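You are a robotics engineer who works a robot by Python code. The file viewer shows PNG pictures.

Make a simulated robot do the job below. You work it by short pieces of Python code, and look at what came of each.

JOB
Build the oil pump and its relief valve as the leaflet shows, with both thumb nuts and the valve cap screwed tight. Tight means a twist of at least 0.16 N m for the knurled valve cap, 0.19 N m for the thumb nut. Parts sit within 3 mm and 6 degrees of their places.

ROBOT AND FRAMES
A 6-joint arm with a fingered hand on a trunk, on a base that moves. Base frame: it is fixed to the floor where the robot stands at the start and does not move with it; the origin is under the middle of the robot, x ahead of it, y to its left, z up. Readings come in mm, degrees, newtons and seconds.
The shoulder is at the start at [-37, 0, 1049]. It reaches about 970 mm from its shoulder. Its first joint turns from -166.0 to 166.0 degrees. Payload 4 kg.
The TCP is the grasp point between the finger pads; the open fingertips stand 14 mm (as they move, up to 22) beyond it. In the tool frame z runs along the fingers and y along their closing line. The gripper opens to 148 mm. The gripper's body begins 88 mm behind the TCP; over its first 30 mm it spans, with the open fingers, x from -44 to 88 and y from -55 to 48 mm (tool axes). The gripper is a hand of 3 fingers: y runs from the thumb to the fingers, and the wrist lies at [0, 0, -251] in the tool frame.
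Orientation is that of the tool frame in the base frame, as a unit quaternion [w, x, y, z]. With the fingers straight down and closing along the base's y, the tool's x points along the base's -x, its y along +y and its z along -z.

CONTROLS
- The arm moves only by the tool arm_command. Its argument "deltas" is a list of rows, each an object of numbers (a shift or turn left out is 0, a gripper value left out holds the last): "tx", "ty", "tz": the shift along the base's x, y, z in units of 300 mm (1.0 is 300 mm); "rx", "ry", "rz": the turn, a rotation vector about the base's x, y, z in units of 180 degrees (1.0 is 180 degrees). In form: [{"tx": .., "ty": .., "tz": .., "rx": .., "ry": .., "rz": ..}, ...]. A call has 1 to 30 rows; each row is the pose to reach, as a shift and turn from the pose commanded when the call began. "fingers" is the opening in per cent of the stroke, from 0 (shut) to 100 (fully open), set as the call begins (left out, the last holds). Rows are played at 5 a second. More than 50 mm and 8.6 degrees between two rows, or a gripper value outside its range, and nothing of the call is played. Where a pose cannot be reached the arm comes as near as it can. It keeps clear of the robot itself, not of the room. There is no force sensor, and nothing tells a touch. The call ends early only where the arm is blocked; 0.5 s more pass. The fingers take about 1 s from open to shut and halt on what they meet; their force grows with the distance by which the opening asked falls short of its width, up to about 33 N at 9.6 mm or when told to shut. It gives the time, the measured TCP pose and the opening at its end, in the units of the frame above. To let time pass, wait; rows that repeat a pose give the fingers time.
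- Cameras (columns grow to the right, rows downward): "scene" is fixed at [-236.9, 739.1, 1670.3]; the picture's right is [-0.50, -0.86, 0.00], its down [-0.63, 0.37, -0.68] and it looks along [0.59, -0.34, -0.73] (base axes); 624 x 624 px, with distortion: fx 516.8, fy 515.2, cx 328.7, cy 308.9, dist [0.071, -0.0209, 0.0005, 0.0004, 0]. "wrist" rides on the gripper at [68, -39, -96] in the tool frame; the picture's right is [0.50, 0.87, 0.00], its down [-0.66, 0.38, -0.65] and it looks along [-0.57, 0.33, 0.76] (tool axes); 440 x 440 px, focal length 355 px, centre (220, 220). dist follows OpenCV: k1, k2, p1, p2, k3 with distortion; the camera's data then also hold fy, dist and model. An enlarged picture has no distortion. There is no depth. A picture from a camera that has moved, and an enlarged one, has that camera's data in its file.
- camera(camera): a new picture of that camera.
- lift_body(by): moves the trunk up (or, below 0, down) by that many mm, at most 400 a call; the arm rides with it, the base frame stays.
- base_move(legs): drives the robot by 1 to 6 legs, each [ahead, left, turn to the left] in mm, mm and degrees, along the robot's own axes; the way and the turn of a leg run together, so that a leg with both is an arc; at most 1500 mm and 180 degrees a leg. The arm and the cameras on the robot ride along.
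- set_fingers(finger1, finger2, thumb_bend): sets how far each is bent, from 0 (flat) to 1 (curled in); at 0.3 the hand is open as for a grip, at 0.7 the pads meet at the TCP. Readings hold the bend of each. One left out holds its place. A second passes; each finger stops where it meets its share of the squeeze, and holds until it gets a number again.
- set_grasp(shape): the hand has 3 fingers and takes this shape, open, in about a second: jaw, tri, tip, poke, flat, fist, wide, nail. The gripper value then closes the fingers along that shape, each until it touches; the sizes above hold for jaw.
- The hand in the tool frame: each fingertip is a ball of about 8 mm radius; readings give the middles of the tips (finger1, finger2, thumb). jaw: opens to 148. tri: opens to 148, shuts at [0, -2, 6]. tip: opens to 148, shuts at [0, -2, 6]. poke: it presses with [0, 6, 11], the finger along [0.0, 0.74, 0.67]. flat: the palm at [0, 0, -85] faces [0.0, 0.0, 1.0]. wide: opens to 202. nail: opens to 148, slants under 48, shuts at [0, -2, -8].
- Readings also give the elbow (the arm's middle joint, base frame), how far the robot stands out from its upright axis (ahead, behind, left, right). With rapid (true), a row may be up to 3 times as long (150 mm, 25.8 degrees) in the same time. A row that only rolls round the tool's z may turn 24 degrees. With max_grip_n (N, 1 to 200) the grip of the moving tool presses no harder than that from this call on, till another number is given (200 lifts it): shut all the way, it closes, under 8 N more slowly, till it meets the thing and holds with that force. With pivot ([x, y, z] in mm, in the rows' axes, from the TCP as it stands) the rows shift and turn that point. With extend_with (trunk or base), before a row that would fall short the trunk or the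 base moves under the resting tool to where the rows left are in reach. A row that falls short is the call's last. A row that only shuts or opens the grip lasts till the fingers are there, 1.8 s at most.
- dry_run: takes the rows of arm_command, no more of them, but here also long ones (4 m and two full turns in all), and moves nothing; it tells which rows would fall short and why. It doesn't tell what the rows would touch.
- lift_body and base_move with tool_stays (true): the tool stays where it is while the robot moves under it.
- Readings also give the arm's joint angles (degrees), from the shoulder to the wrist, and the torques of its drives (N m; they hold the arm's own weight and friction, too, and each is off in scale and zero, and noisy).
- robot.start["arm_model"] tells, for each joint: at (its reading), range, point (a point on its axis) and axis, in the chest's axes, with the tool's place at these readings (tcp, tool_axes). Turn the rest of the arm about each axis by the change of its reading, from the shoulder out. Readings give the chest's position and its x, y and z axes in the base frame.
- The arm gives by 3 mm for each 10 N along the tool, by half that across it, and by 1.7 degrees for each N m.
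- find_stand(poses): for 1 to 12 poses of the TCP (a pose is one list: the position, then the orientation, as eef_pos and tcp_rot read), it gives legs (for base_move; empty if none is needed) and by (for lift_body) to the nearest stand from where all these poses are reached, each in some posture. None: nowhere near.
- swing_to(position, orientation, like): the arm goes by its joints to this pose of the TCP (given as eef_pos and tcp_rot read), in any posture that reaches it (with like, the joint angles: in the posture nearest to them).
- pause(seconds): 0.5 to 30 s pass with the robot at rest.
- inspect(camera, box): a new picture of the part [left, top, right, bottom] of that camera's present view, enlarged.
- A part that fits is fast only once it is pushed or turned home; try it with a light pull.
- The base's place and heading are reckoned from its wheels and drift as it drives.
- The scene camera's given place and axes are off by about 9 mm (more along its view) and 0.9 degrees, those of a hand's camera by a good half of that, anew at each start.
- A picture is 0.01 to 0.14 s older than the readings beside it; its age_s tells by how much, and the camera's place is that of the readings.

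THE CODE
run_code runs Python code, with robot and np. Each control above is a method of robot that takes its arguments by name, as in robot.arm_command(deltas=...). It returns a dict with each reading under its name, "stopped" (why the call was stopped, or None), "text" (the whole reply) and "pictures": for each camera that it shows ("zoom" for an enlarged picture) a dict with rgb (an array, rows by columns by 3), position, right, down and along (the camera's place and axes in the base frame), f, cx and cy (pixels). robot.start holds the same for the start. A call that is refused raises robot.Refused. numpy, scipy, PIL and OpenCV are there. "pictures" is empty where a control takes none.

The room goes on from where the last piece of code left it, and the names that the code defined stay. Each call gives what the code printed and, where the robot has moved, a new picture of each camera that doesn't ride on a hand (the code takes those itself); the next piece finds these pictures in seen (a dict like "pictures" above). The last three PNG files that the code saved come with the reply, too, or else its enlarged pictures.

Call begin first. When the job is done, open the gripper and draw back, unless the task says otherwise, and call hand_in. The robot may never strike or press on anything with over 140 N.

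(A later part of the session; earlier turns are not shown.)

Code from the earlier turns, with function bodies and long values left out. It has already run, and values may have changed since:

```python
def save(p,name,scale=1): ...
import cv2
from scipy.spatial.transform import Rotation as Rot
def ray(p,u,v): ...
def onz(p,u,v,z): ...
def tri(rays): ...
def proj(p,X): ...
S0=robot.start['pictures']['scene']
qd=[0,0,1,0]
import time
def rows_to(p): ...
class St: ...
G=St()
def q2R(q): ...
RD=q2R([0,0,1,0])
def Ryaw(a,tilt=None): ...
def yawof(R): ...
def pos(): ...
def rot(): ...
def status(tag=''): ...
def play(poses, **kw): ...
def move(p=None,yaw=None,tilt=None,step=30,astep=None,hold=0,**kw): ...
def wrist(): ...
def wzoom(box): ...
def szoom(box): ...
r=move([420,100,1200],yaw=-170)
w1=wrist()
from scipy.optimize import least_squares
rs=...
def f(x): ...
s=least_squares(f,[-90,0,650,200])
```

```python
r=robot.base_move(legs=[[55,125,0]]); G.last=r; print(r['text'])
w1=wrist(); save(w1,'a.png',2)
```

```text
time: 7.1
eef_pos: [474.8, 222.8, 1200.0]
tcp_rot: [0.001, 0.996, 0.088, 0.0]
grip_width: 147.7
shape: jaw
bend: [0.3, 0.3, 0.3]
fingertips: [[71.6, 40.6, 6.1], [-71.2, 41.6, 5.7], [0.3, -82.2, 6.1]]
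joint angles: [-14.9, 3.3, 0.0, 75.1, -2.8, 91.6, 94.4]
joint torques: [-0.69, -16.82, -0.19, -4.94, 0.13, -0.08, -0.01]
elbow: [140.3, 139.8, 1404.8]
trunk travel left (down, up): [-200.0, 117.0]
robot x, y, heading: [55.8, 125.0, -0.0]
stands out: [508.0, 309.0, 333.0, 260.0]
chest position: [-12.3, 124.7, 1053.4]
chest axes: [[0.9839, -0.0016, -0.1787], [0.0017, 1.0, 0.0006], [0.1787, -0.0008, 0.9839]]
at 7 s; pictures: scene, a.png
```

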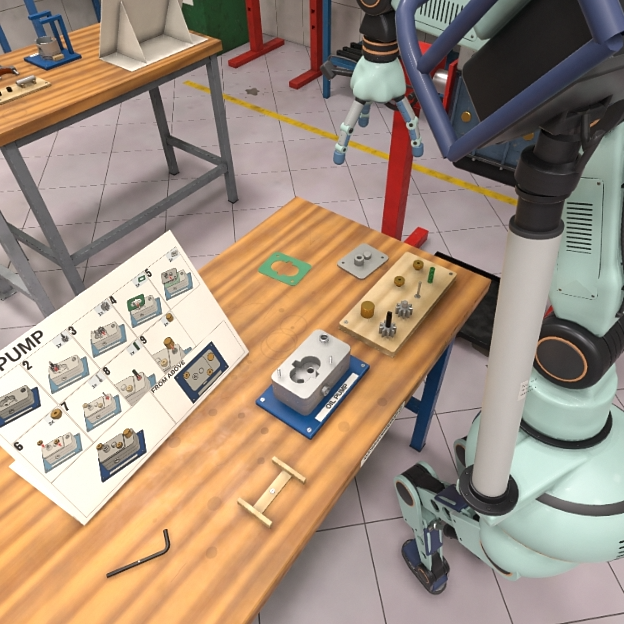

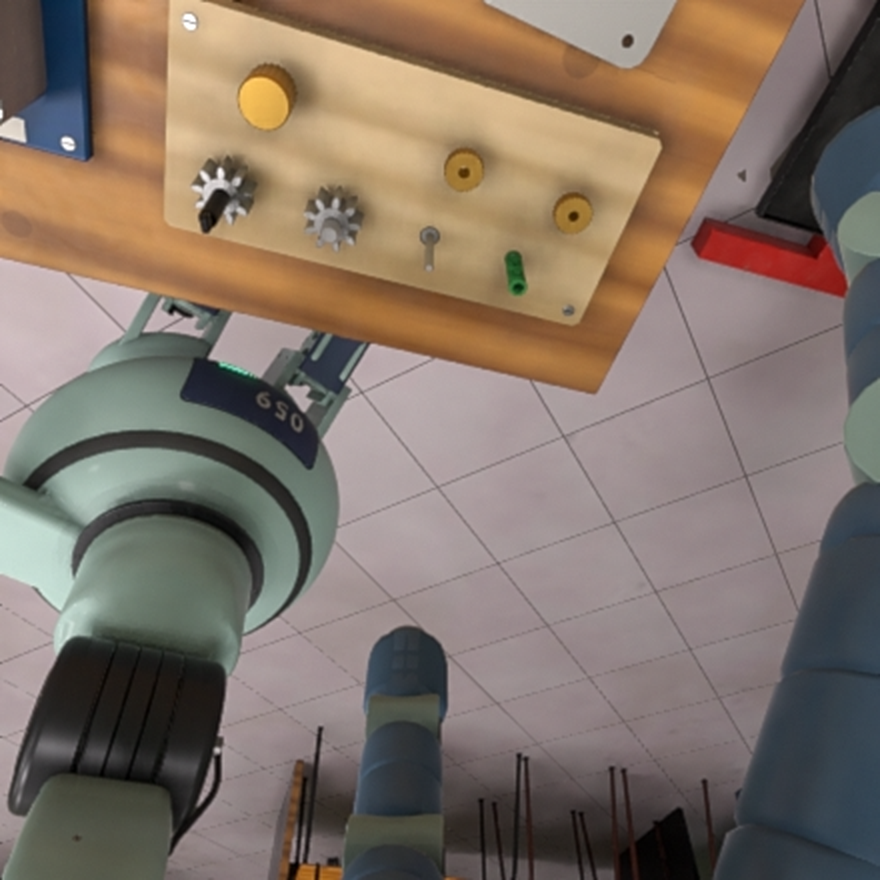

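```python
G.p=pos().copy(); G.R=rot(); G.yaw=yawof(rot()); G.tilt=np.zeros(3)
def dry(p,yaws):
    rows=[]
    for y in yaws:
        d=(np.array(p)-G.p)/300; rv=(Ryaw(y)*G.R.inv()).as_rotvec(degrees=True)/180
        rows.append(dict(tx=d[0],ty=d[1],tz=d[2],rx=rv[0],ry=rv[1],rz=rv[2]))
    return robot.dry_run(deltas=rows)['text'].split('\n')[0]
for p in [[400,90,840],[660,380,795],[660,380,950],[300,520,860],[280,560,1000],[570,180,810],[320,270,850],[250,600,1000]]:
    print(p,dry(p,[-170,-90,0,60]))
t=time.time(); z=wzoom([100,40,210,150]); print(time.time()-t,z['rgb'].shape,{k:v for k,v in z.items() if k!='rgb'})
t=time.time(); z=wzoom([90,60,163,133]); print(time.time()-t,z['rgb'].shape,z['f'],z['cx'],z['cy']); save(z,'a.png',2)
```

```text
[400, 90, 840] would fall short: row 4 (row 4: joint 6 at its end (1 is at the shoulder); short by 1.0 mm and 29.0 degrees; another posture of the arm reaches the last pose; with extend_with the robot looks for a place from which the rows are in reach)
[660, 380, 795] would fall short: row 4 (row 4: joint 6 at its end (1 is at the shoulder); short by 1.0 mm and 60.0 degrees; another posture of the arm reaches the last pose; with extend_with the robot looks for a place from which the rows are in reach)
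[660, 380, 950] would fall short: row 4 (row 4: joint 6 at its end (1 is at the shoulder); short by 1.0 mm and 60.0 degrees; another posture of the arm reaches the last pose; with extend_with the robot looks for a place from which the rows are in reach)
[300, 520, 860] would fall short: row 4 (row 4: joint 6 at its end (1 is at the shoulder); short by 2.0 mm and 100.0 degrees; another posture of the arm reaches the last pose; with extend_with the robot looks for a place from which the rows are in reach)
[280, 560, 1000] would fall short: row 4 (row 4: joint 6 at its end (1 is at the shoulder); short by 2.0 mm and 104.0 degrees; another posture of the arm reaches the last pose; with extend_with the robot looks for a place from which the rows are in reach)
[570, 180, 810] would fall short: row 4 (row 4: joint 6 at its end (1 is at the shoulder); short by 1.0 mm and 43.0 degrees; another posture of the arm reaches the last pose; with extend_with the robot looks for a place from which the rows are in reach)
[320, 270, 850] would fall short: row 4 (row 4: joint 6 at its end (1 is at the shoulder); short by 3.0 mm and 68.0 degrees; another posture of the arm reaches the last pose; with extend_with the robot looks for a place from which the rows are in reach)
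[250, 600, 1000] would fall short: row 4 (row 4: joint 6 at its end (1 is at the shoulder); short by 1.0 mm and 109.0 degrees; another posture of the arm reaches the last pose; with extend_with the robot looks for a place from which the rows are in reach)
0.8566548824310303 (440, 440, 3) {'position': array([ 535.4,  276.1, 1296.4]), 'right': array([ 0.64, -0.76,  0.  ]), 'down': array([-0.58, -0.49,  0.65]), 'along': array([-0.5 , -0.42, -0.76]), 'f': 1419.3, 'cx': 480.0, 'cy': 720.0, 'age_s': 0.056, 'tcp': array([ 474.8,  222.8, 1200. ]), 'R': Rotation.from_matrix(array([[ 0.98,  0.18,  0.  ],
                            [ 0.18, -0.98, -0.  ],
                            [-0.  ,  0.  , -1.  ]]))}
0.6206130981445312 (440, 440, 3) 2138.6 783.6 964.4
at 7 s; pictures: scene, a.png
```

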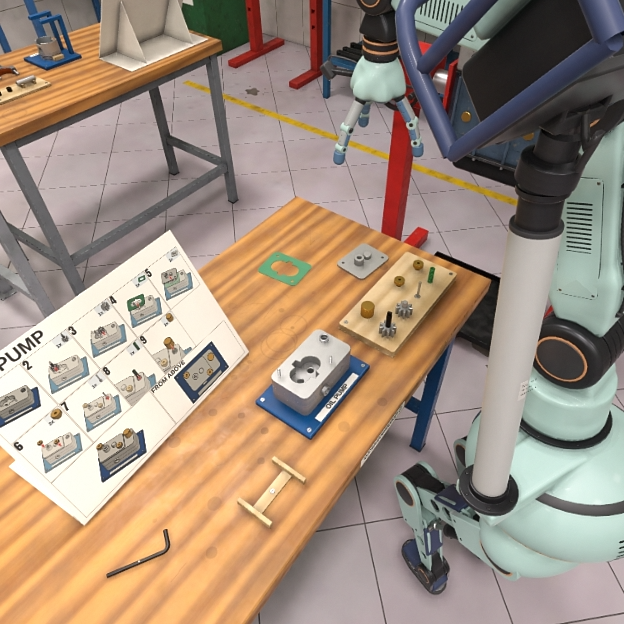

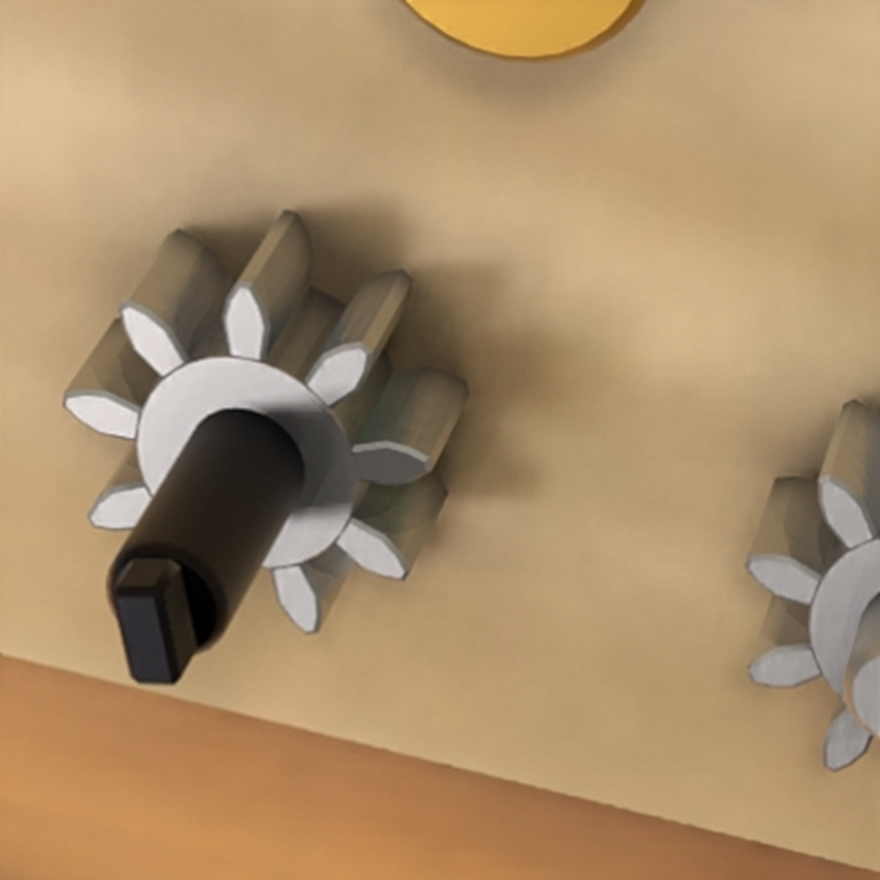

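```python
def hires(box=(0,0,440,440),n=3):
    l,t,r_,b=box; s=(r_-l)//n
    tiles=[[wzoom([l+i*s,t+j*s,l+(i+1)*s,t+(j+1)*s]) for i in range(n)] for j in range(n)]
    p=dict(tiles[0][0]); p['rgb']=np.vstack([np.hstack([x['rgb'] for x in row]) for row in tiles]); return p
def viewpose(T,yaw,z,ang=30):
    h=z+96-T[2]; a=np.radians(yaw+30); d=np.array([np.cos(a),np.sin(a)])
    xy=np.array(T[:2])-np.tan(np.radians(ang))*h*d+78*d
    return [xy[0],xy[1],z]
V=[]
errs=[]
Tp=[298,470,860]
for yaw in [-190,-130,-70,-10,50,110]:
    p=viewpose(Tp,yaw,1010,28)
    if not V: move([p[0],p[1],1150],yaw=yaw)
    move(p,yaw=yaw); status(); errs.append(pos()-G.p)
    V.append(hires((0,0,440,440),4)); V[-1]['cmd']=G.p.copy(); V[-1]['cyaw']=yaw
def mosaic(ims,n,sz):
    ims=[cv2.resize(i['rgb'] if isinstance(i,dict) else i,(sz,sz),interpolation=cv2.INTER_AREA) for i in ims]
    while len(ims)%n: ims.append(np.zeros_like(ims[0]))
    return np.vstack([np.hstack(ims[i:i+n]) for i in range(0,len(ims),n)])
save(mosaic(V,3,520),'a.png')
```

```text
t 11.0 pos [ 348.3  488.5 1009.9] err [ 0.68  0.44 -0.1 ] yaw 169.8 rerr [-0.35 -0.08 -0.21] w 147.7 q7 155.8 
 t 13.1 pos [ 307.5  525.3 1009.6] err [ 0.33  3.3  -0.4 ] yaw -129.9 rerr [-0.31 -0.15  0.05] w 147.7 q7 102.4 
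 t 14.6 pos [ 275.7  511.2 1011.4] err [18.15  7.26  1.4 ] yaw -90.8 rerr [  0.06  -0.32 -20.81] w 147.7 q7 66.5 
 t 14.9 pos [ 275.7  511.2 1011.4] err [27.32 59.26  1.4 ] yaw -90.3 rerr [  0.11  -0.13 -80.32] w 147.7 q7 66.0 
 t 16.8 pos [ 315.8  477.  1011.2] err [26.97 59.    1.2 ] yaw -30.3 rerr [ -0.06  -0.17 -80.27] w 147.7 q7 -1.4 
 t 18.8 pos [ 364.5  495.6 1010.4] err [26.05 59.54  0.4 ] yaw 29.9 rerr [  0.04   0.28 -80.09] w 147.7 q7 -66.0
at 19 s; pictures: scene, a.png
```

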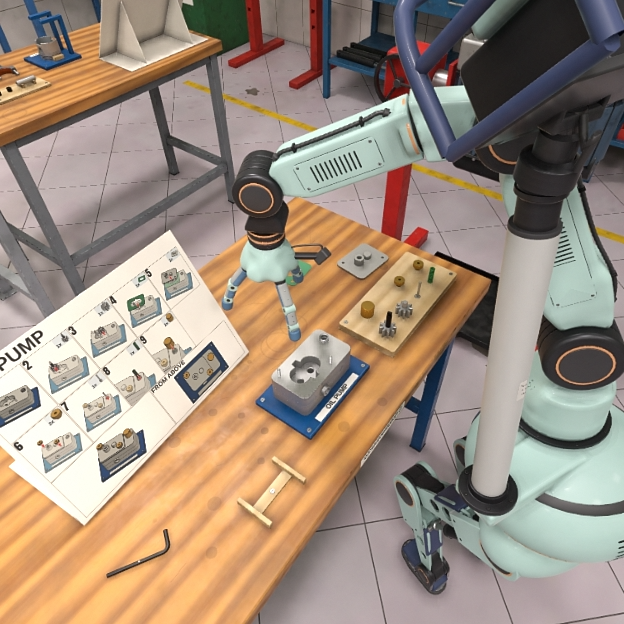

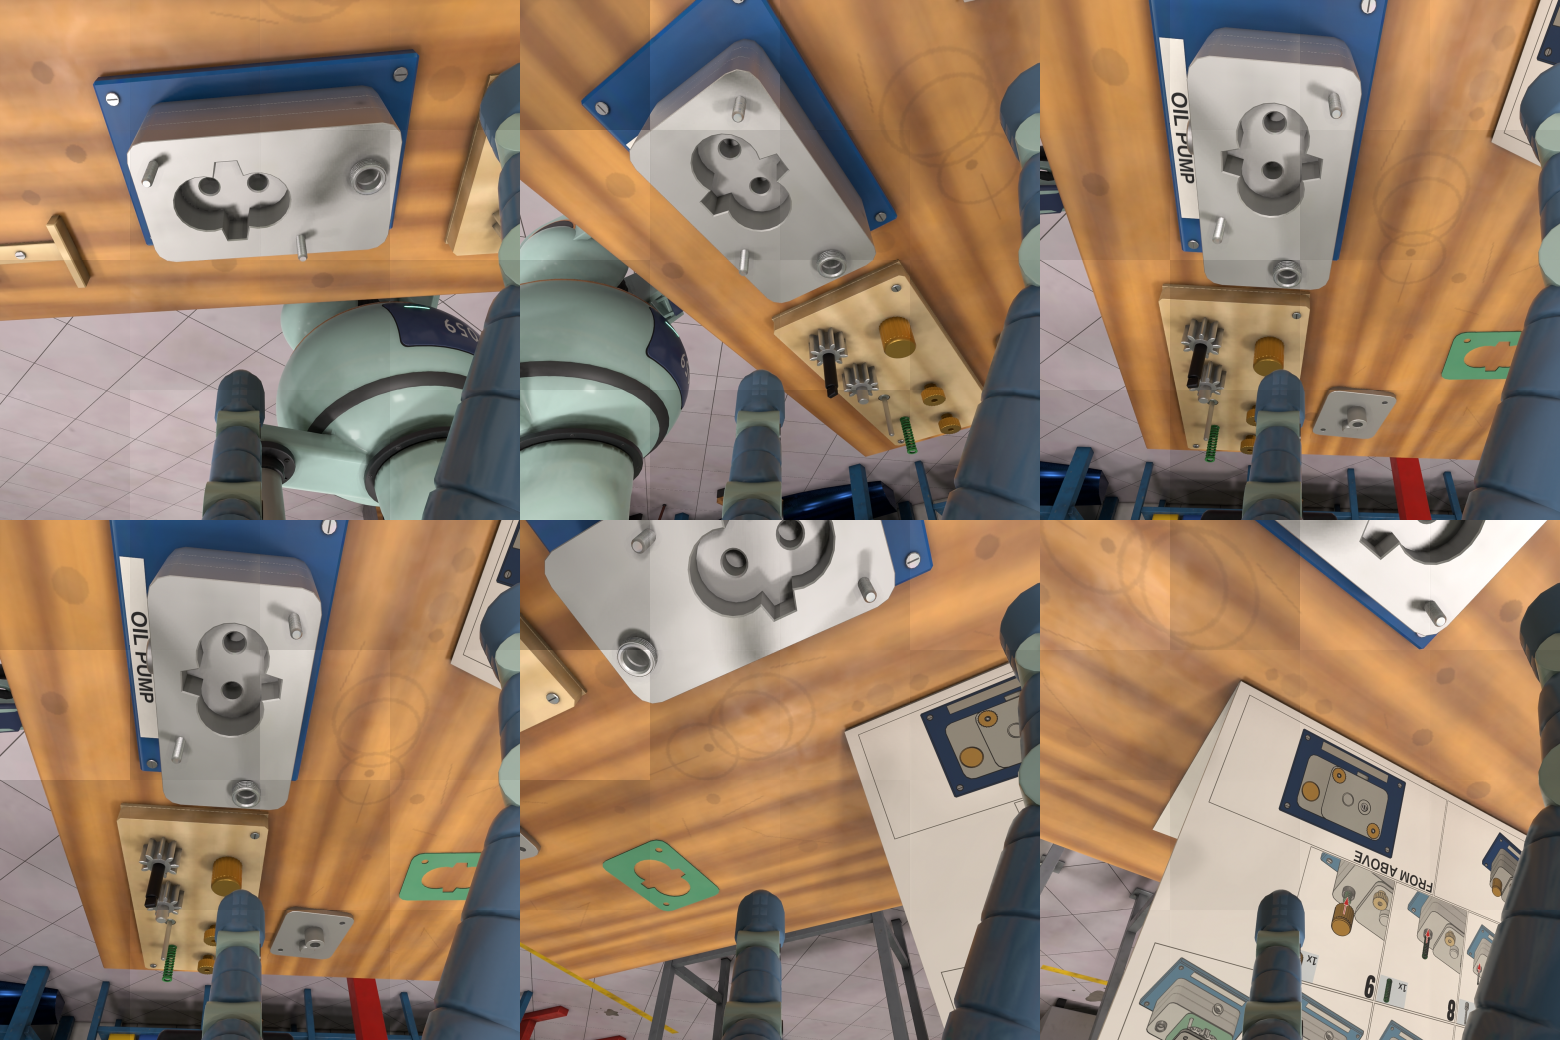

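```python
print(G.last['text']); print([k for k in G.last])
def resync():
    G.p=pos().copy(); G.R=rot(); G.yaw=G.yaw+((yawof(rot())-G.yaw+180)%360-180); G.tilt=np.zeros(3)
resync(); print(G.yaw)
for p in [[257,504,1010],[280,520,1010],[285,497,900],[302,533,900],[302,533,950],[302,533,870],[280,433,950],[337,415,950]]:
    print(p,dry(p,[0]), '|', dry(p,[-90]))
```

```text
time: 18.8
eef_pos: [364.5, 495.6, 1010.4]
tcp_rot: [-0.001, -0.258, 0.966, 0.002]
grip_width: 147.7
shape: jaw
bend: [0.3, 0.3, 0.3]
fingertips: [[71.6, 40.6, 6.1], [-71.2, 41.6, 5.7], [0.3, -82.2, 6.1]]
joint angles: [-50.7, 16.0, 0.0, 93.3, -8.6, 64.3, -66.0]
joint torques: [-2.8, -20.37, -0.21, -4.99, -0.06, 0.21, 0.07]
elbow: [165.9, 233.4, 1376.5]
joints allow a turn about the tool's z of: [230.0, -100.0]
trunk travel left (down, up): [-200.0, 117.0]
robot x, y, heading: [56.0, 125.4, -0.0]
stands out: [365.0, 309.0, 454.0, 260.0]
chest position: [-11.2, 125.5, 1053.8]
chest axes: [[0.9839, -0.0017, -0.1789], [0.0018, 1.0, 0.0], [0.1789, -0.0003, 0.9839]]
['stopped', 'text', 'time', 'eef_pos', 'tcp_rot', 'grip_width', 'shape', 'bend', 'fingertips', 'joint angles', 'joint torques', 'elbow', "joints allow a turn about the tool's z of", 'trunk travel left (down, up)', 'robot x, y, heading', 'stands out', 'chest position', 'chest axes', 'pictures']
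29.90724249910845
[257, 504, 1010] would fall short: row 1 (row 1: the arm would meet the robot's body; short by 20.0 mm and 6.0 degrees; the last pose is in reach with the trunk moved by 50.0 mm; with extend_with the robot looks for a place from which the rows are in reach) | would fall short: row 1 (row 1: the arm would meet the robot's body; short by 19.0 mm and 21.0 degrees; the last pose is in reach with the trunk moved by 50.0 mm; with extend_with the robot looks for a place from which the rows are in reach)
[280, 520, 1010] every row is in reach | every row is in reach
[285, 497, 900] every row is in reach | every row is in reach
[302, 533, 900] every row is in reach | every row is in reach
[302, 533, 950] every row is in reach | every row is in reach
[302, 533, 870] every row is in reach | every row is in reach
[280, 433, 950] every row is in reach | every row is in reach
[337, 415, 950] every row is in reach | every row is in reach
at 19 s; pictures: scene
```

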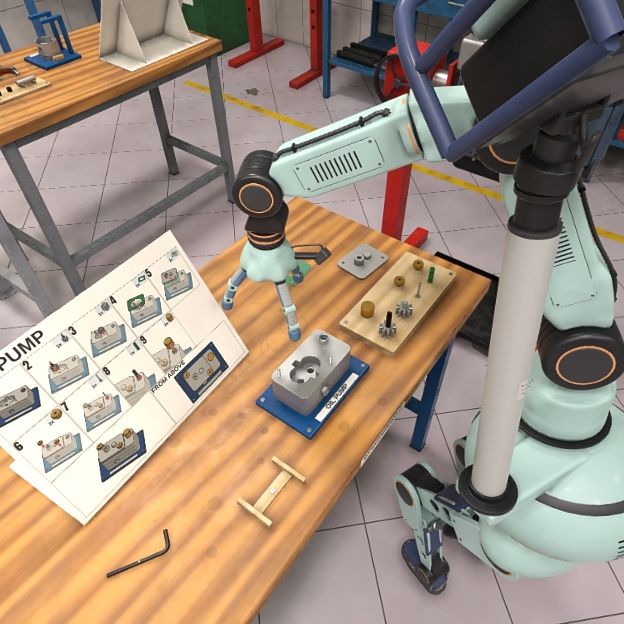

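```python
class Short(Exception): pass
def play(poses,tol=6,**kw):
    i=0
    while i<len(poses):
        rows=[];j=i
        while j<len(poses) and len(rows)<30:
            p,R=poses[j]; rv=(R*G.R.inv()).as_rotvec(degrees=True)
            if rows and np.linalg.norm(rv)>160: break
            d=(np.array(p)-G.p)/300; rv=rv/180
            rows.append(dict(tx=float(d[0]),ty=float(d[1]),tz=float(d[2]),rx=float(rv[0]),ry=float(rv[1]),rz=float(rv[2]))); j+=1
        r=robot.arm_command(deltas=rows,**kw); G.last=r
        G.p=np.array(poses[j-1][0],float); G.R=poses[j-1][1]
        extra=[l for l in r['text'].split('\n') if l.split(':')[0] not in r]
        if extra: print('NOTE',extra)
        e=np.linalg.norm(pos()-G.p); ea=(rot()*G.R.inv()).magnitude()*57.3
        if r['stopped'] or e>tol or ea>6:
            print('SHORT/STOPPED',e,ea,r['stopped'],r['text'][:400]); resync(); raise Short()
        i=j
    return r
move([400,400,1080],yaw=0); move([480,180,1080],yaw=-40); status()
r=robot.base_move(legs=[[0,0,25]]); G.last=r; print(r['text']); resync(); print(G.yaw)
for p in [[240,504,1010],[240,560,1010],[660,380,795],[400,80,850],[320,270,850]]:
    print(p,dry(p,[0]), '|', dry(p,[-90]))
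```

```text
t 22.5 pos [ 480.8  179.7 1081.5] err [ 0.8 -0.3  1.5] yaw -40.1 rerr [ 0.23  0.28 -0.13] w 147.7 q7 -42.1 
time: 24.2
eef_pos: [418.4, 354.7, 1081.0]
tcp_rot: [-0.002, 0.133, 0.991, -0.001]
grip_width: 147.7
shape: jaw
bend: [0.3, 0.3, 0.3]
fingertips: [[71.6, 40.6, 6.1], [-71.2, 41.6, 5.7], [0.3, -82.2, 6.1]]
joint angles: [-7.7, 3.5, 0.0, 94.4, -1.3, 72.0, -41.9]
joint torques: [-0.08, -17.08, -0.14, -5.07, 0.04, 0.14, 0.02]
elbow: [131.6, 170.7, 1402.1]
trunk travel left (down, up): [-200.0, 117.0]
robot x, y, heading: [58.8, 121.2, 24.8]
stands out: [516.0, 309.0, 334.0, 260.0]
chest position: [-6.0, 97.5, 1053.7]
chest axes: [[0.8938, 0.4113, -0.1789], [-0.418, 0.9084, -0.0001], [0.1625, 0.0749, 0.9839]]
-15.288006031723825
[240, 504, 1010] every row is in reach | every row is in reach
[240, 560, 1010] every row is in reach | every row is in reach
[660, 380, 795] every row is in reach | every row is in reach
[400, 80, 850] every row is in reach | every row is in reach
[320, 270, 850] every row is in reach | every row is in reach
at 24 s; pictures: scene
```

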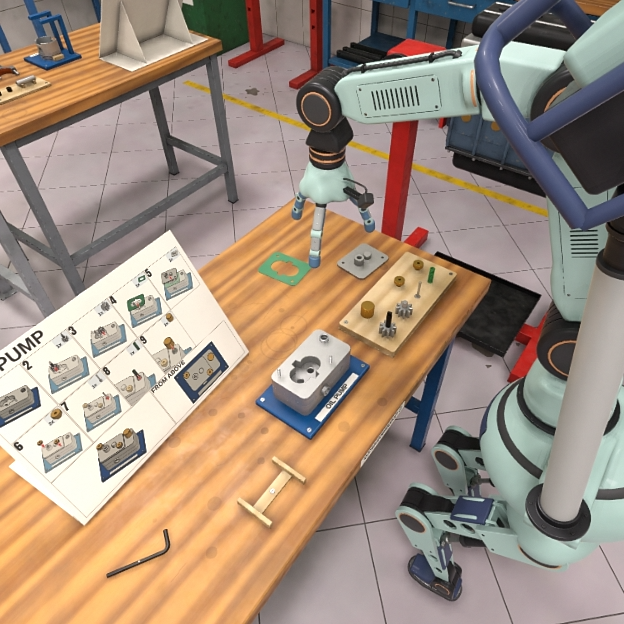

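```python
def hires(box=(0,0,440,440),n=3):
    l,t,r_,b=[int(x) for x in box]; s=(r_-l)//n
    full=wrist()['rgb'].astype(float)
    rows=[];first=None
    for j in range(n):
        row=[]
        for i in range(n):
            z=wzoom([l+i*s,t+j*s,l+(i+1)*s,t+(j+1)*s]); first=first or z
            ref=full[t+j*s:t+(j+1)*s,l+i*s:l+(i+1)*s]
            im=z['rgb'].astype(float); g=ref.mean()/im.mean() if n>1 else 1
            row.append(np.clip(im*g,0,255).astype(np.uint8))
        rows.append(np.hstack(row))
    p=dict(first); p['rgb']=np.vstack(rows); p['cmd']=G.p.copy(); p['cR']=G.R; return p
V=[];errs=[]
for yaw in [-10,50,110,-70,-130,-190]:
    p=viewpose(Tp,yaw,1000,28)
    move(p,yaw=yaw); status(); errs.append(pos()-G.p)
    V.append(hires((0,0,440,440),4))
save(mosaic(V,3,520),'a.png')
```

```text
t 26.1 pos [ 254.1  451.8 1000. ] err [ 0.72 -1.96  0.  ] yaw -10.2 rerr [ 0.    0.   -0.21] w 147.7 q7 -17.3 
 t 28.0 pos [287.7 421.6 999.8] err [-2.05 -1.64 -0.2 ] yaw 50.3 rerr [0.16 0.2  0.31] w 147.7 q7 -85.7 
 t 30.0 pos [335.2 438.8 999.6] err [ 0.83 -0.68 -0.4 ] yaw 110.2 rerr [-0.03  0.16  0.2 ] w 147.7 q7 -149.6 
 t 35.8 pos [260.2 499.7 999.5] err [-1.43 -0.82 -0.5 ] yaw -69.9 rerr [-0.07 -0.09  0.11] w 147.7 q7 45.0 
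 t 37.8 pos [306.9 515.5 999.6] err [ 0.65 -1.26 -0.4 ] yaw -130.1 rerr [-0.36 -0.04 -0.1 ] w 147.7 q7 100.5 
 t 39.9 pos [ 342.4  486.3 1000.3] err [-0.22  0.06  0.3 ] yaw 170.1 rerr [-0.22  0.13  0.13] w 147.7 q7 153.8
at 40 s; pictures: scene, a.png
```

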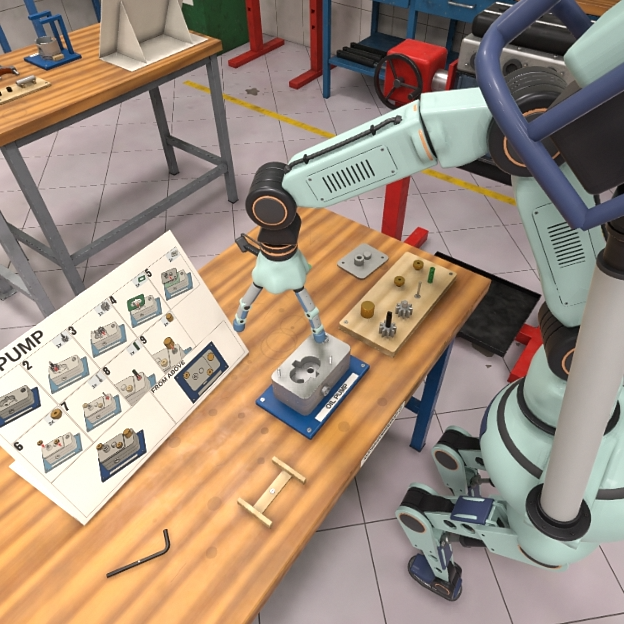

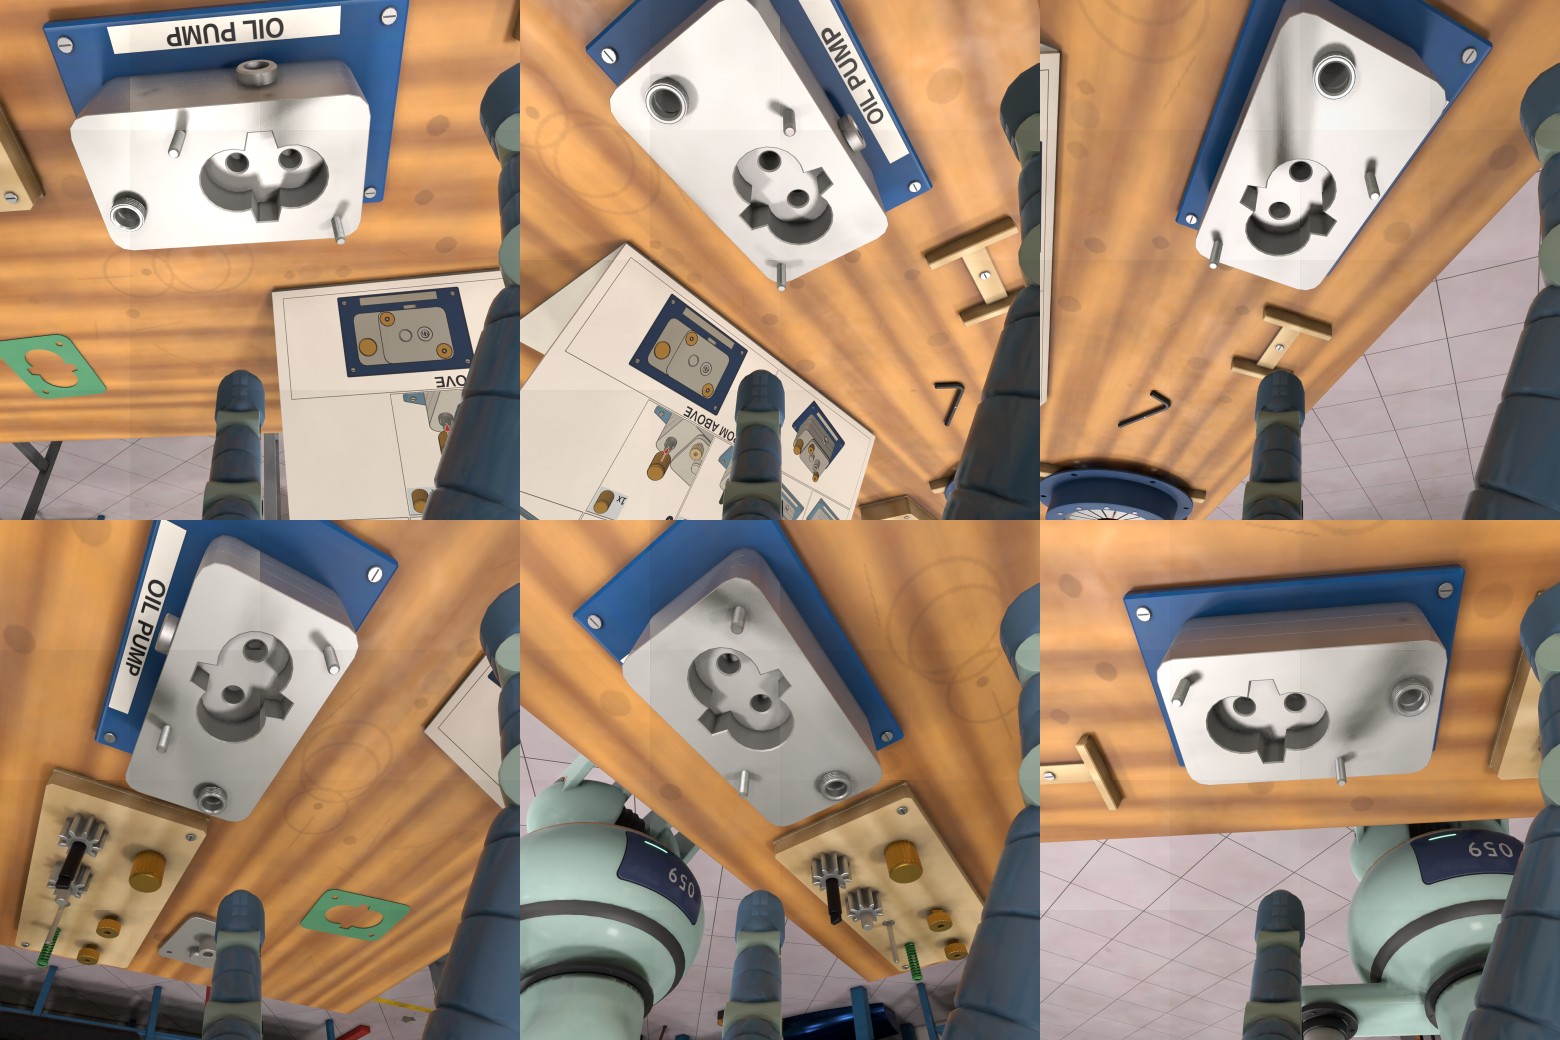

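```python
obs0=[
 dict(A=(65,45),B=(389,16),C=(370,192),h2=(237,161),h1=(290,158),s2=(174,153),s1=(341,240),v=(127,214)),
 dict(D=(89,56),B=(395,187),h2=(250,161),h1=(278,198),s2=(270,131),s1=(262,287),v=(146,102)),
 dict(A=(429,56),C=(151,219),h2=(261,171),h1=(239,210),s2=(335,195),s1=(174,265),v=(294,77)),
 dict(C=(375,54),A=(110,217),h1=(255,131),h2=(233,174),s1=(334,149),s2=(161,228),v=(210,282)),
 dict(B=(74,102),D=(368,216),h1=(209,143),h2=(240,182),s1=(218,108),s2=(223,272),v=(314,267)),
 dict(C=(103,94),D=(405,71),h1=(204,185),h2=(255,182),s1=(137,182),s2=(303,261),v=(371,178))]
obs=[{k:np.array(v)*1760/520 for k,v in o.items()} for o in obs0]
def camRT(p):
    M=np.array([p['right'],p['down'],p['along']],float).T
    u,s,vt=np.linalg.svd(M); return u@vt,np.array(p['position'],float)
def corr(p,he,dv=None):
    # he: cam-frame correction; dv: world shift + world rotation about the TCP
    R,t=camRT(p); t=t+R@he[:3]; R=R@Rot.from_rotvec(np.radians(he[3:6])).as_matrix()
    if dv is not None:
        Q=Rot.from_rotvec(np.radians(dv[3:6])).as_matrix(); c=p['tcp']
        t=c+Q@(t-c)+dv[:3]; R=Q@R
    q=dict(p); q.update(position=t,right=R[:,0],down=R[:,1],along=R[:,2]); return q
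def P(p,X):
    d=np.asarray(X,float)-p['position']; z=d@p['along']
    return np.stack([p['cx']+p['f']*(d@p['right'])/z,p['cy']+p['f']*(d@p['down'])/z],-1)
names=['A','B','C','D','h1','h2','s1','s2','v']
X0=np.array([tri([ray(V[i],*o[n]) for i,o in enumerate(obs) if n in o])[0] for n in names])
def res(x):
    he=x[:6]; X=x[6:6+27].reshape(-1,3); dv=x[33:].reshape(-1,6); out=[]
    for i,o in enumerate(obs):
        c=corr(V[i],he,dv[i])
        for n in o: out+=list((P(c,X[names.index(n)])-o[n])/2.5)
    out+=list((dv/np.array([.5,.5,.5,.15,.15,.15])).ravel())+list(he/np.array([5,5,5,.6,.6,.6]))
    return np.array(out)
s=least_squares(res,np.r_[np.zeros(6),X0.ravel(),np.zeros(36)])
HE=s.x[:6]; XP=dict(zip(names,s.x[6:33].reshape(-1,3))); DV=s.x[33:].reshape(-1,6)
print(HE,np.sqrt(np.mean(s.fun**2))); print(XP); print(DV)
def rect(c,cen,half,z,res=0.15,ang=0):
    n=int(2*half/res); g=(np.arange(n)+.5)*res-half
    a=np.radians(ang); ex=np.array([np.cos(a),np.sin(a)]); ey=np.array([-np.sin(a),np.cos(a)])
    U,W=np.meshgrid(g,-g); XY=np.array(cen[:2])+U[...,None]*ex+W[...,None]*ey
    uv=P(c,np.concatenate([XY,np.full((n,n,1),z)],-1)).astype(np.float32)-.5
    return cv2.remap(c['rgb'],uv[...,0],uv[...,1],cv2.INTER_LINEAR)
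C=[corr(V[i],HE,DV[i]) for i in range(6)]
ims=[]
for n in ['h1','s1','v']:
    for c in C: ims.append(rect(c,XP[n],16,XP[n][2],0.125))
save(mosaic(ims,6,256),'a.png')
save(V[0]['rgb'][100:950,200:1350],'b.png')
```

```text
[ 7.98 -0.11  0.2  -0.56  0.17 -0.16] 0.6227711117563767
{'A': array([275.06, 354.41, 842.17]), 'B': array([201.19, 515.49, 843.42]), 'C': array([300.83, 561.72, 842.33]), 'D': array([374.64, 399.88, 842.98]), 'h1': array([281.1 , 490.42, 874.73]), 'h2': array([293.46, 462.37, 874.31]), 's1': array([297.34, 524.88, 916.18]), 's2': array([277.4 , 427.77, 915.56]), 'v': array([331.98, 410.67, 901.61])}
[[-0.06 -0.   -0.04  0.03 -0.06 -0.02]
 [ 0.03 -0.34 -0.05 -0.03 -0.02 -0.  ]
 [ 0.07  0.47 -0.06  0.06 -0.   -0.13]
 [-0.13  0.21 -0.26  0.06  0.1   0.07]
 [ 0.34 -0.13  0.38 -0.08  0.03  0.14]
 [-0.24 -0.21  0.03 -0.07 -0.02 -0.05]]
at 40 s; pictures: a.png, b.png
```

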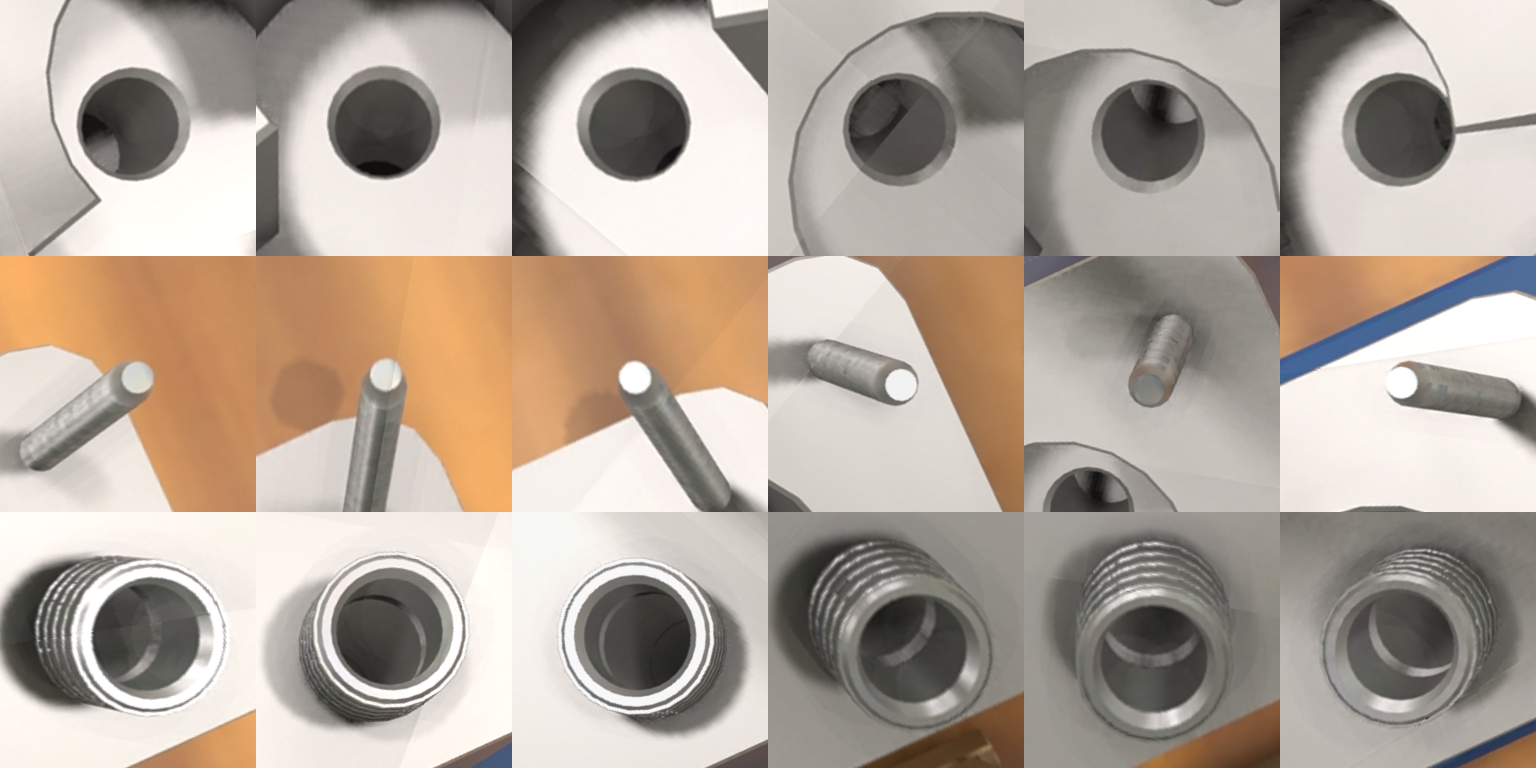

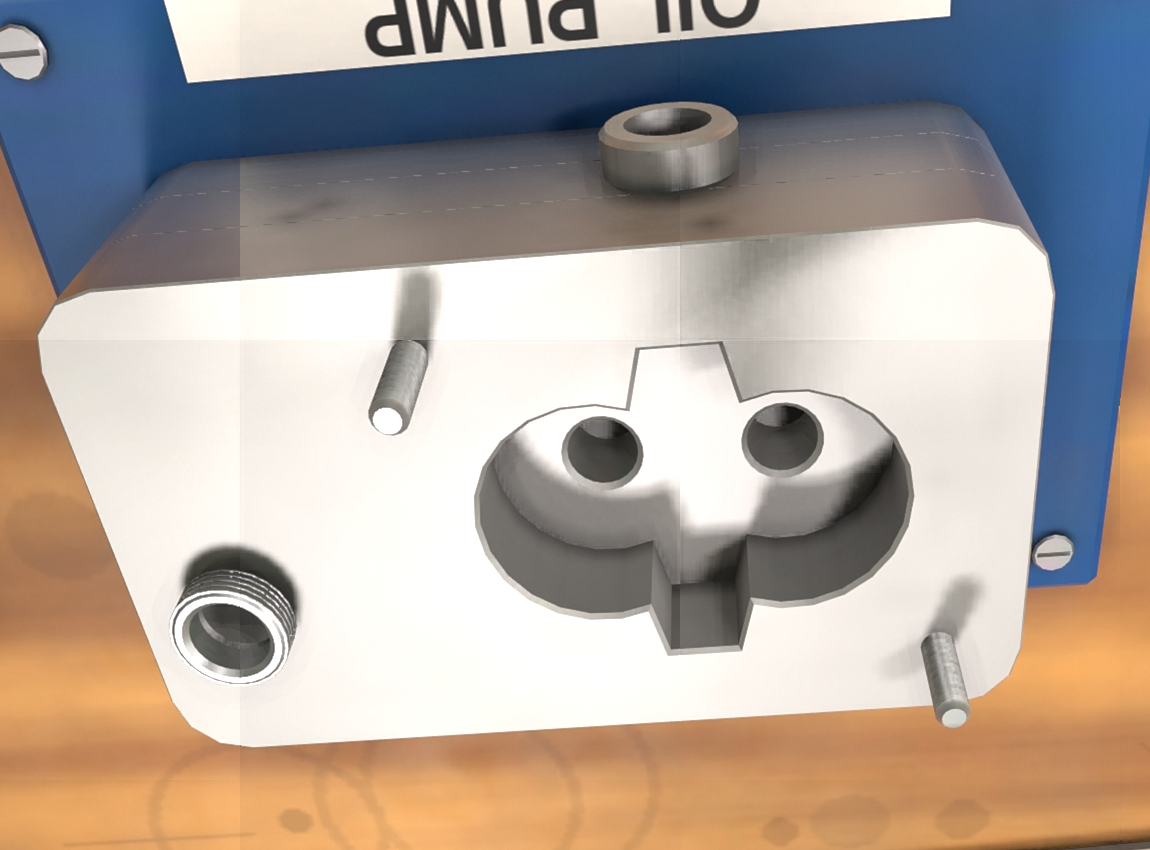

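```python
def viewpose2(T,yaw,tilt,dist,u=220,v=150):
    R=Ryaw(yaw,tilt)
    d=np.array([-0.57,0.33,0.76])+(u-220)/355*np.array([.5,.87,0])+(v-220)/355*np.array([-.66,.38,-.65]); d/=np.linalg.norm(d)
    return np.array(T)-R.apply(np.array([68,-39,-96])+dist*d)
Tp=[292,462,880]
def tiltvec(yaw,a,b=0):
    # a>0: camera looks more steeply down
    az=np.radians(yaw+30); return a*np.array([-np.sin(az),np.cos(az),0])+b*np.array([np.cos(az),np.sin(az),0])
plan=[(-190,20,0,290,220,200),(-190,0,0,380,150,110),(-130,20,10,300,220,220),(-100,0,0,350,280,130),(-70,0,-18,310,180,160),(-10,20,0,280,220,220),(-10,-10,0,380,200,120),(50,15,15,300,220,200)]
for yaw,a,b,dist,u,v in plan:
    tl=tiltvec(yaw,a,b); p=viewpose2(Tp,yaw,tl,dist,u,v); print(p)
    assert p[2]>1005
for yaw,a,b,dist,u,v in plan:
    tl=tiltvec(yaw,a,b); p=viewpose2(Tp,yaw,tl,dist,u,v)
    move(p,yaw=yaw,tilt=tl); status(); errs.append(pos()-G.p)
    V.append(hires((0,0,440,440),3))
save(mosaic(V[6:],4,400),'a.png')
```

```text
[ 336.33  478.63 1039.25]
[ 383.34  420.99 1125.97]
[ 277.71  532.06 1040.99]
[ 211.99  514.81 1092.42]
[ 283.09  578.75 1028.59]
[ 236.6   441.36 1024.53]
[ 167.78  438.04 1109.11]
[ 320.23  390.65 1038.55]
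 t 41.0 pos [ 336.3  476.7 1040.4] err [-0.03 -1.93  1.15] yaw 168.4 rerr [ 0.08  0.04 -0.01] w 147.7 q7 172.8 
 t 42.4 pos [ 382.5  420.3 1125.5] err [-0.84 -0.69 -0.47] yaw 170.1 rerr [-0.12 -0.1   0.13] w 147.7 q7 143.4 
 t 45.0 pos [ 277.6  530.3 1040.6] err [-0.11 -1.76 -0.39] yaw -130.3 rerr [-0.26 -0.31 -0.14] w 147.7 q7 113.5 
 t 46.9 pos [ 210.5  514.9 1090.6] err [-1.49  0.09 -1.82] yaw -100.0 rerr [-0.16  0.01  0.02] w 147.7 q7 81.8 
 t 48.5 pos [ 283.4  577.1 1028.2] err [ 0.31 -1.65 -0.39] yaw -68.8 rerr [-0.22 -0.08 -0.02] w 147.7 q7 42.9 
 t 50.7 pos [ 235.6  439.3 1023.3] err [-1.   -2.06 -1.23] yaw -11.4 rerr [0.29 0.05 0.04] w 147.7 q7 -28.9 
 t 51.9 pos [ 166.2  436.6 1109.2] err [-1.58 -1.44  0.09] yaw -10.3 rerr [ 0.12 -0.13  0.1 ] w 147.7 q7 5.3 
 t 54.7 pos [ 320.   389.4 1039. ] err [-0.23 -1.25  0.45] yaw 50.9 rerr [ 0.04  0.11 -0.17] w 147.7 q7 -96.3
at 55 s; pictures: scene, a.png
```

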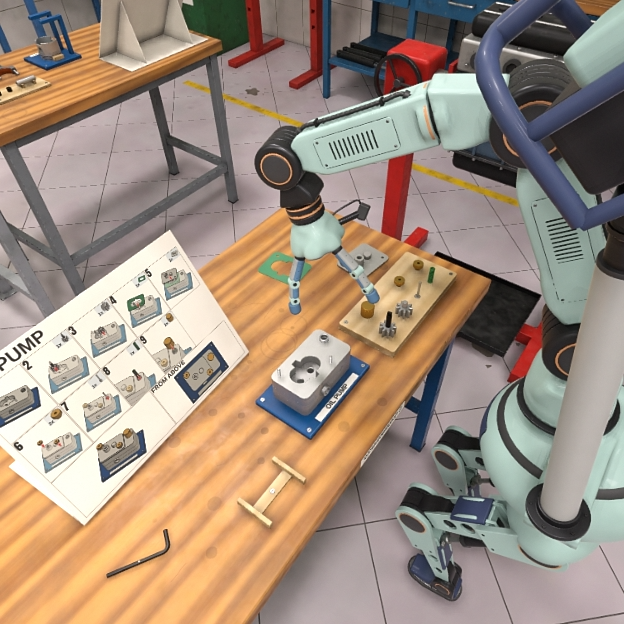

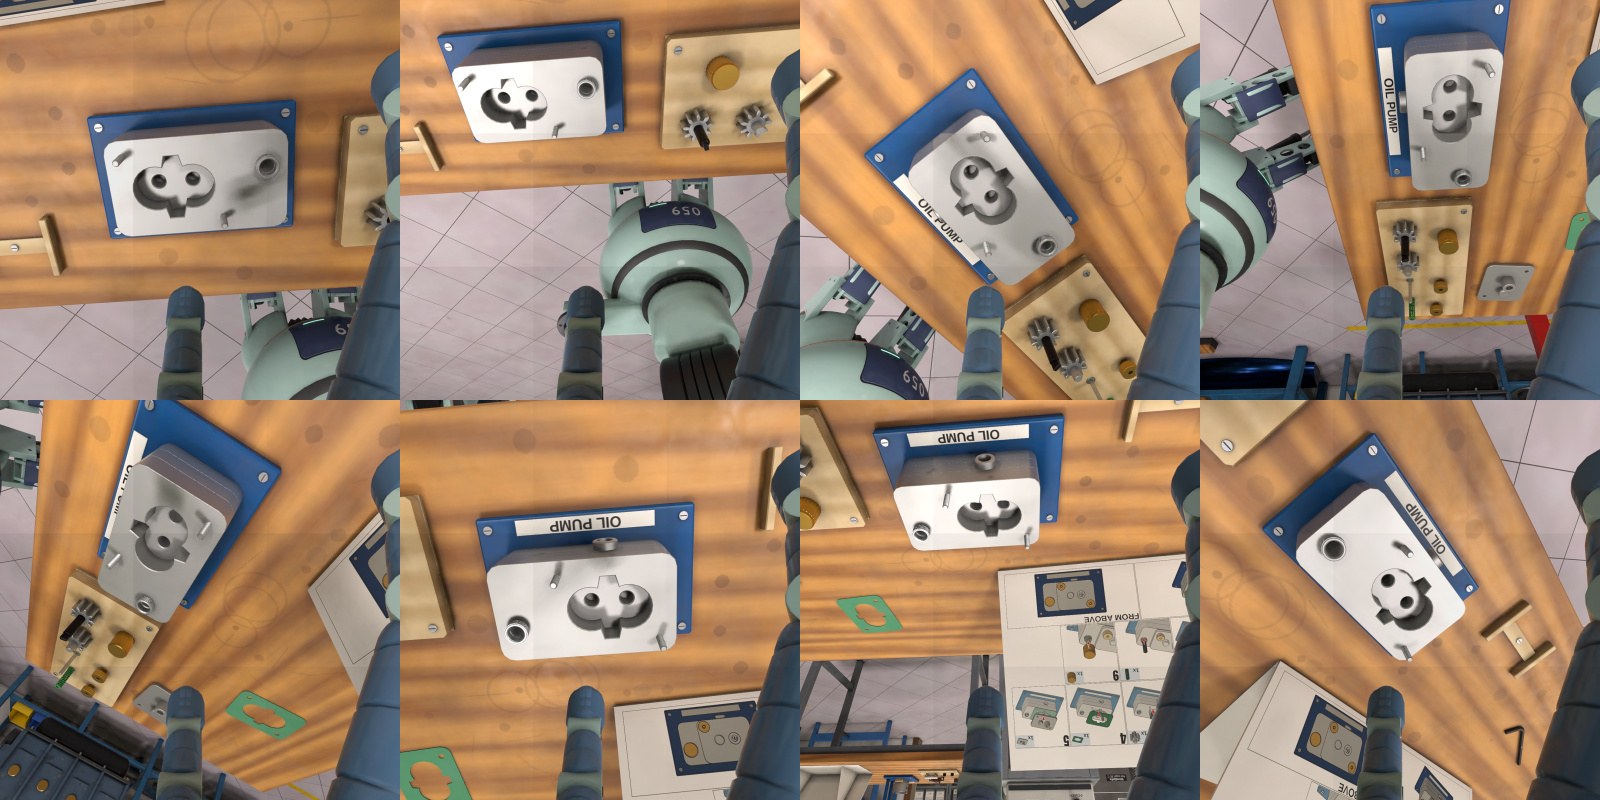

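```python
obs1=[
 dict(C=(98,127),D=(285,113),B=(117,231),h1=(160,181),h2=(193,178),v=(268,166),s1=(115,165),s2=(224,223)),
 dict(C=(48,47),D=(210,33),A=(215,128),h1=(104,97),h2=(127,95),v=(186,90)),
 dict(B=(79,157),C=(171,84),A=(190,276),h1=(172,171),h2=(191,196),v=(246,245)),
 dict(B=(181,19),C=(298,9),A=(204,171),h1=(252,90),h2=(249,116),v=(262,179),s1=(291,74)),
 dict(B=(149,5),C=(264,77),h2=(163,141),v=(145,205),s1=(204,133),s2=(112,164)),
 dict(A=(87,131),B=(283,115),C=(282,226),h2=(191,200),h1=(227,197),v=(117,232),s2=(153,184),s1=(263,246)),
 dict(A=(84,42),B=(254,29),C=(250,118),v=(120,131),s2=(146,105),s1=(228,146)),
 dict(A=(172,50),D=(79,131),B=(269,189),h2=(188,179),h1=(207,202),v=(134,149),s2=(210,153),s1=(210,258))]
obs=obs[:6]+[{k:np.array(v)*1320/400 for k,v in o.items()} for o in obs1]
def BA(V,obs,names,sig,X0=None,usef=False,sv=(.4,.12)):
    if X0 is None: X0=np.array([tri([ray(V[i],*o[n]) for i,o in enumerate(obs) if n in o])[0] for n in names])
    N=len(names)*3
    def res(x):
        he=x[:6]; X=x[7:7+N].reshape(-1,3); dv=x[7+N:].reshape(-1,6); out=[]
        for i,o in enumerate(obs):
            c=corr(V[i],he,dv[i]); c['f']=c['f']*(1+x[6])
            ks=[n for n in o if n in names]
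            if ks: out+=list(((P(c,X[[names.index(n) for n in ks]])-np.array([o[n] for n in ks]))/sig).ravel())
        out+=list((dv/np.array([sv[0]]*3+[sv[1]]*3)).ravel())+list(he/np.array([5,5,5,.6,.6,.6]))+[x[6]/(0.02 if usef else 1e-6)]
        return np.array(out)
    s=least_squares(res,np.r_[np.zeros(7),X0.ravel(),np.zeros(6*len(V))],loss='soft_l1',f_scale=2,x_scale='jac')
    cov=np.linalg.inv(s.jac.T@s.jac); no=2*sum(len([n for n in o if n in names]) for o in obs)
    print('he',s.x[:6],'f',s.x[6]*100,'% sd',np.sqrt(np.diag(cov))[:7],'rms px',np.sqrt(np.mean(s.fun[:no]**2))*sig)
    return s.x[:6],dict(zip(names,s.x[7:7+N].reshape(-1,3))),s.x[7+N:].reshape(-1,6)
HE,XP,DV=BA(V,obs,names,2.5); print(XP); print(DV)
_=BA(V,obs,names,2.5,usef=True)
C=[corr(V[i],HE,DV[i]) for i in range(len(V))]
ims=[]
for n in names:
    for c,o in zip(C,obs): ims.append(rect(c,XP[n],11,XP[n][2],0.2))
save(mosaic(ims,14,110),'a.png')
```

```text
he [ 8.56 -2.81 -2.51 -0.41  0.02 -0.01] f 8.02467807243476e-09 % sd [0.68 0.94 1.3  0.14 0.16 0.2  0.  ] rms px 3.1389528108814586
{'A': array([273.91, 350.56, 833.3 ]), 'B': array([197.89, 517.98, 834.41]), 'C': array([301.23, 565.07, 833.73]), 'D': array([376.99, 397.54, 833.79]), 'h1': array([280.66, 491.43, 867.13]), 'h2': array([293.33, 462.37, 866.68]), 's1': array([297.2 , 527.08, 909.75]), 's2': array([276.41, 426.78, 908.8 ]), 'v': array([332.91, 408.89, 894.71])}
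[[-0.1   0.39 -0.05  0.07 -0.05  0.  ]
 [-0.18 -0.12 -0.09  0.02  0.02  0.01]
 [ 0.01  0.51  0.01  0.08  0.01 -0.06]
 [-0.13  0.52 -0.42  0.06  0.04  0.08]
 [ 0.3  -0.02  0.16 -0.04 -0.02  0.1 ]
 [-0.19 -0.16 -0.08 -0.04  0.   -0.  ]
 [-0.29 -0.04  0.15 -0.03  0.08 -0.01]
 [ 0.14 -0.18 -0.03 -0.04 -0.07  0.03]
 [-0.09 -0.14  0.12 -0.04  0.01  0.04]
 [ 0.01  0.53 -0.06  0.18  0.01 -0.02]
 [-0.16 -0.39  0.52 -0.09  0.06 -0.02]
 [ 0.44 -0.14 -0.12 -0.06 -0.07 -0.09]
 [ 0.21  0.01  0.09 -0.02 -0.08  0.03]
 [ 0.08 -0.72 -0.15 -0.22  0.01 -0.03]]
he [ 8.59 -2.76 -3.09 -0.4   0.01 -0.  ] f 0.30776621031507556 % sd [0.69 0.94 1.76 0.15 0.16 0.2  0.01] rms px 3.13337772115677
at 55 s; pictures: a.png
```

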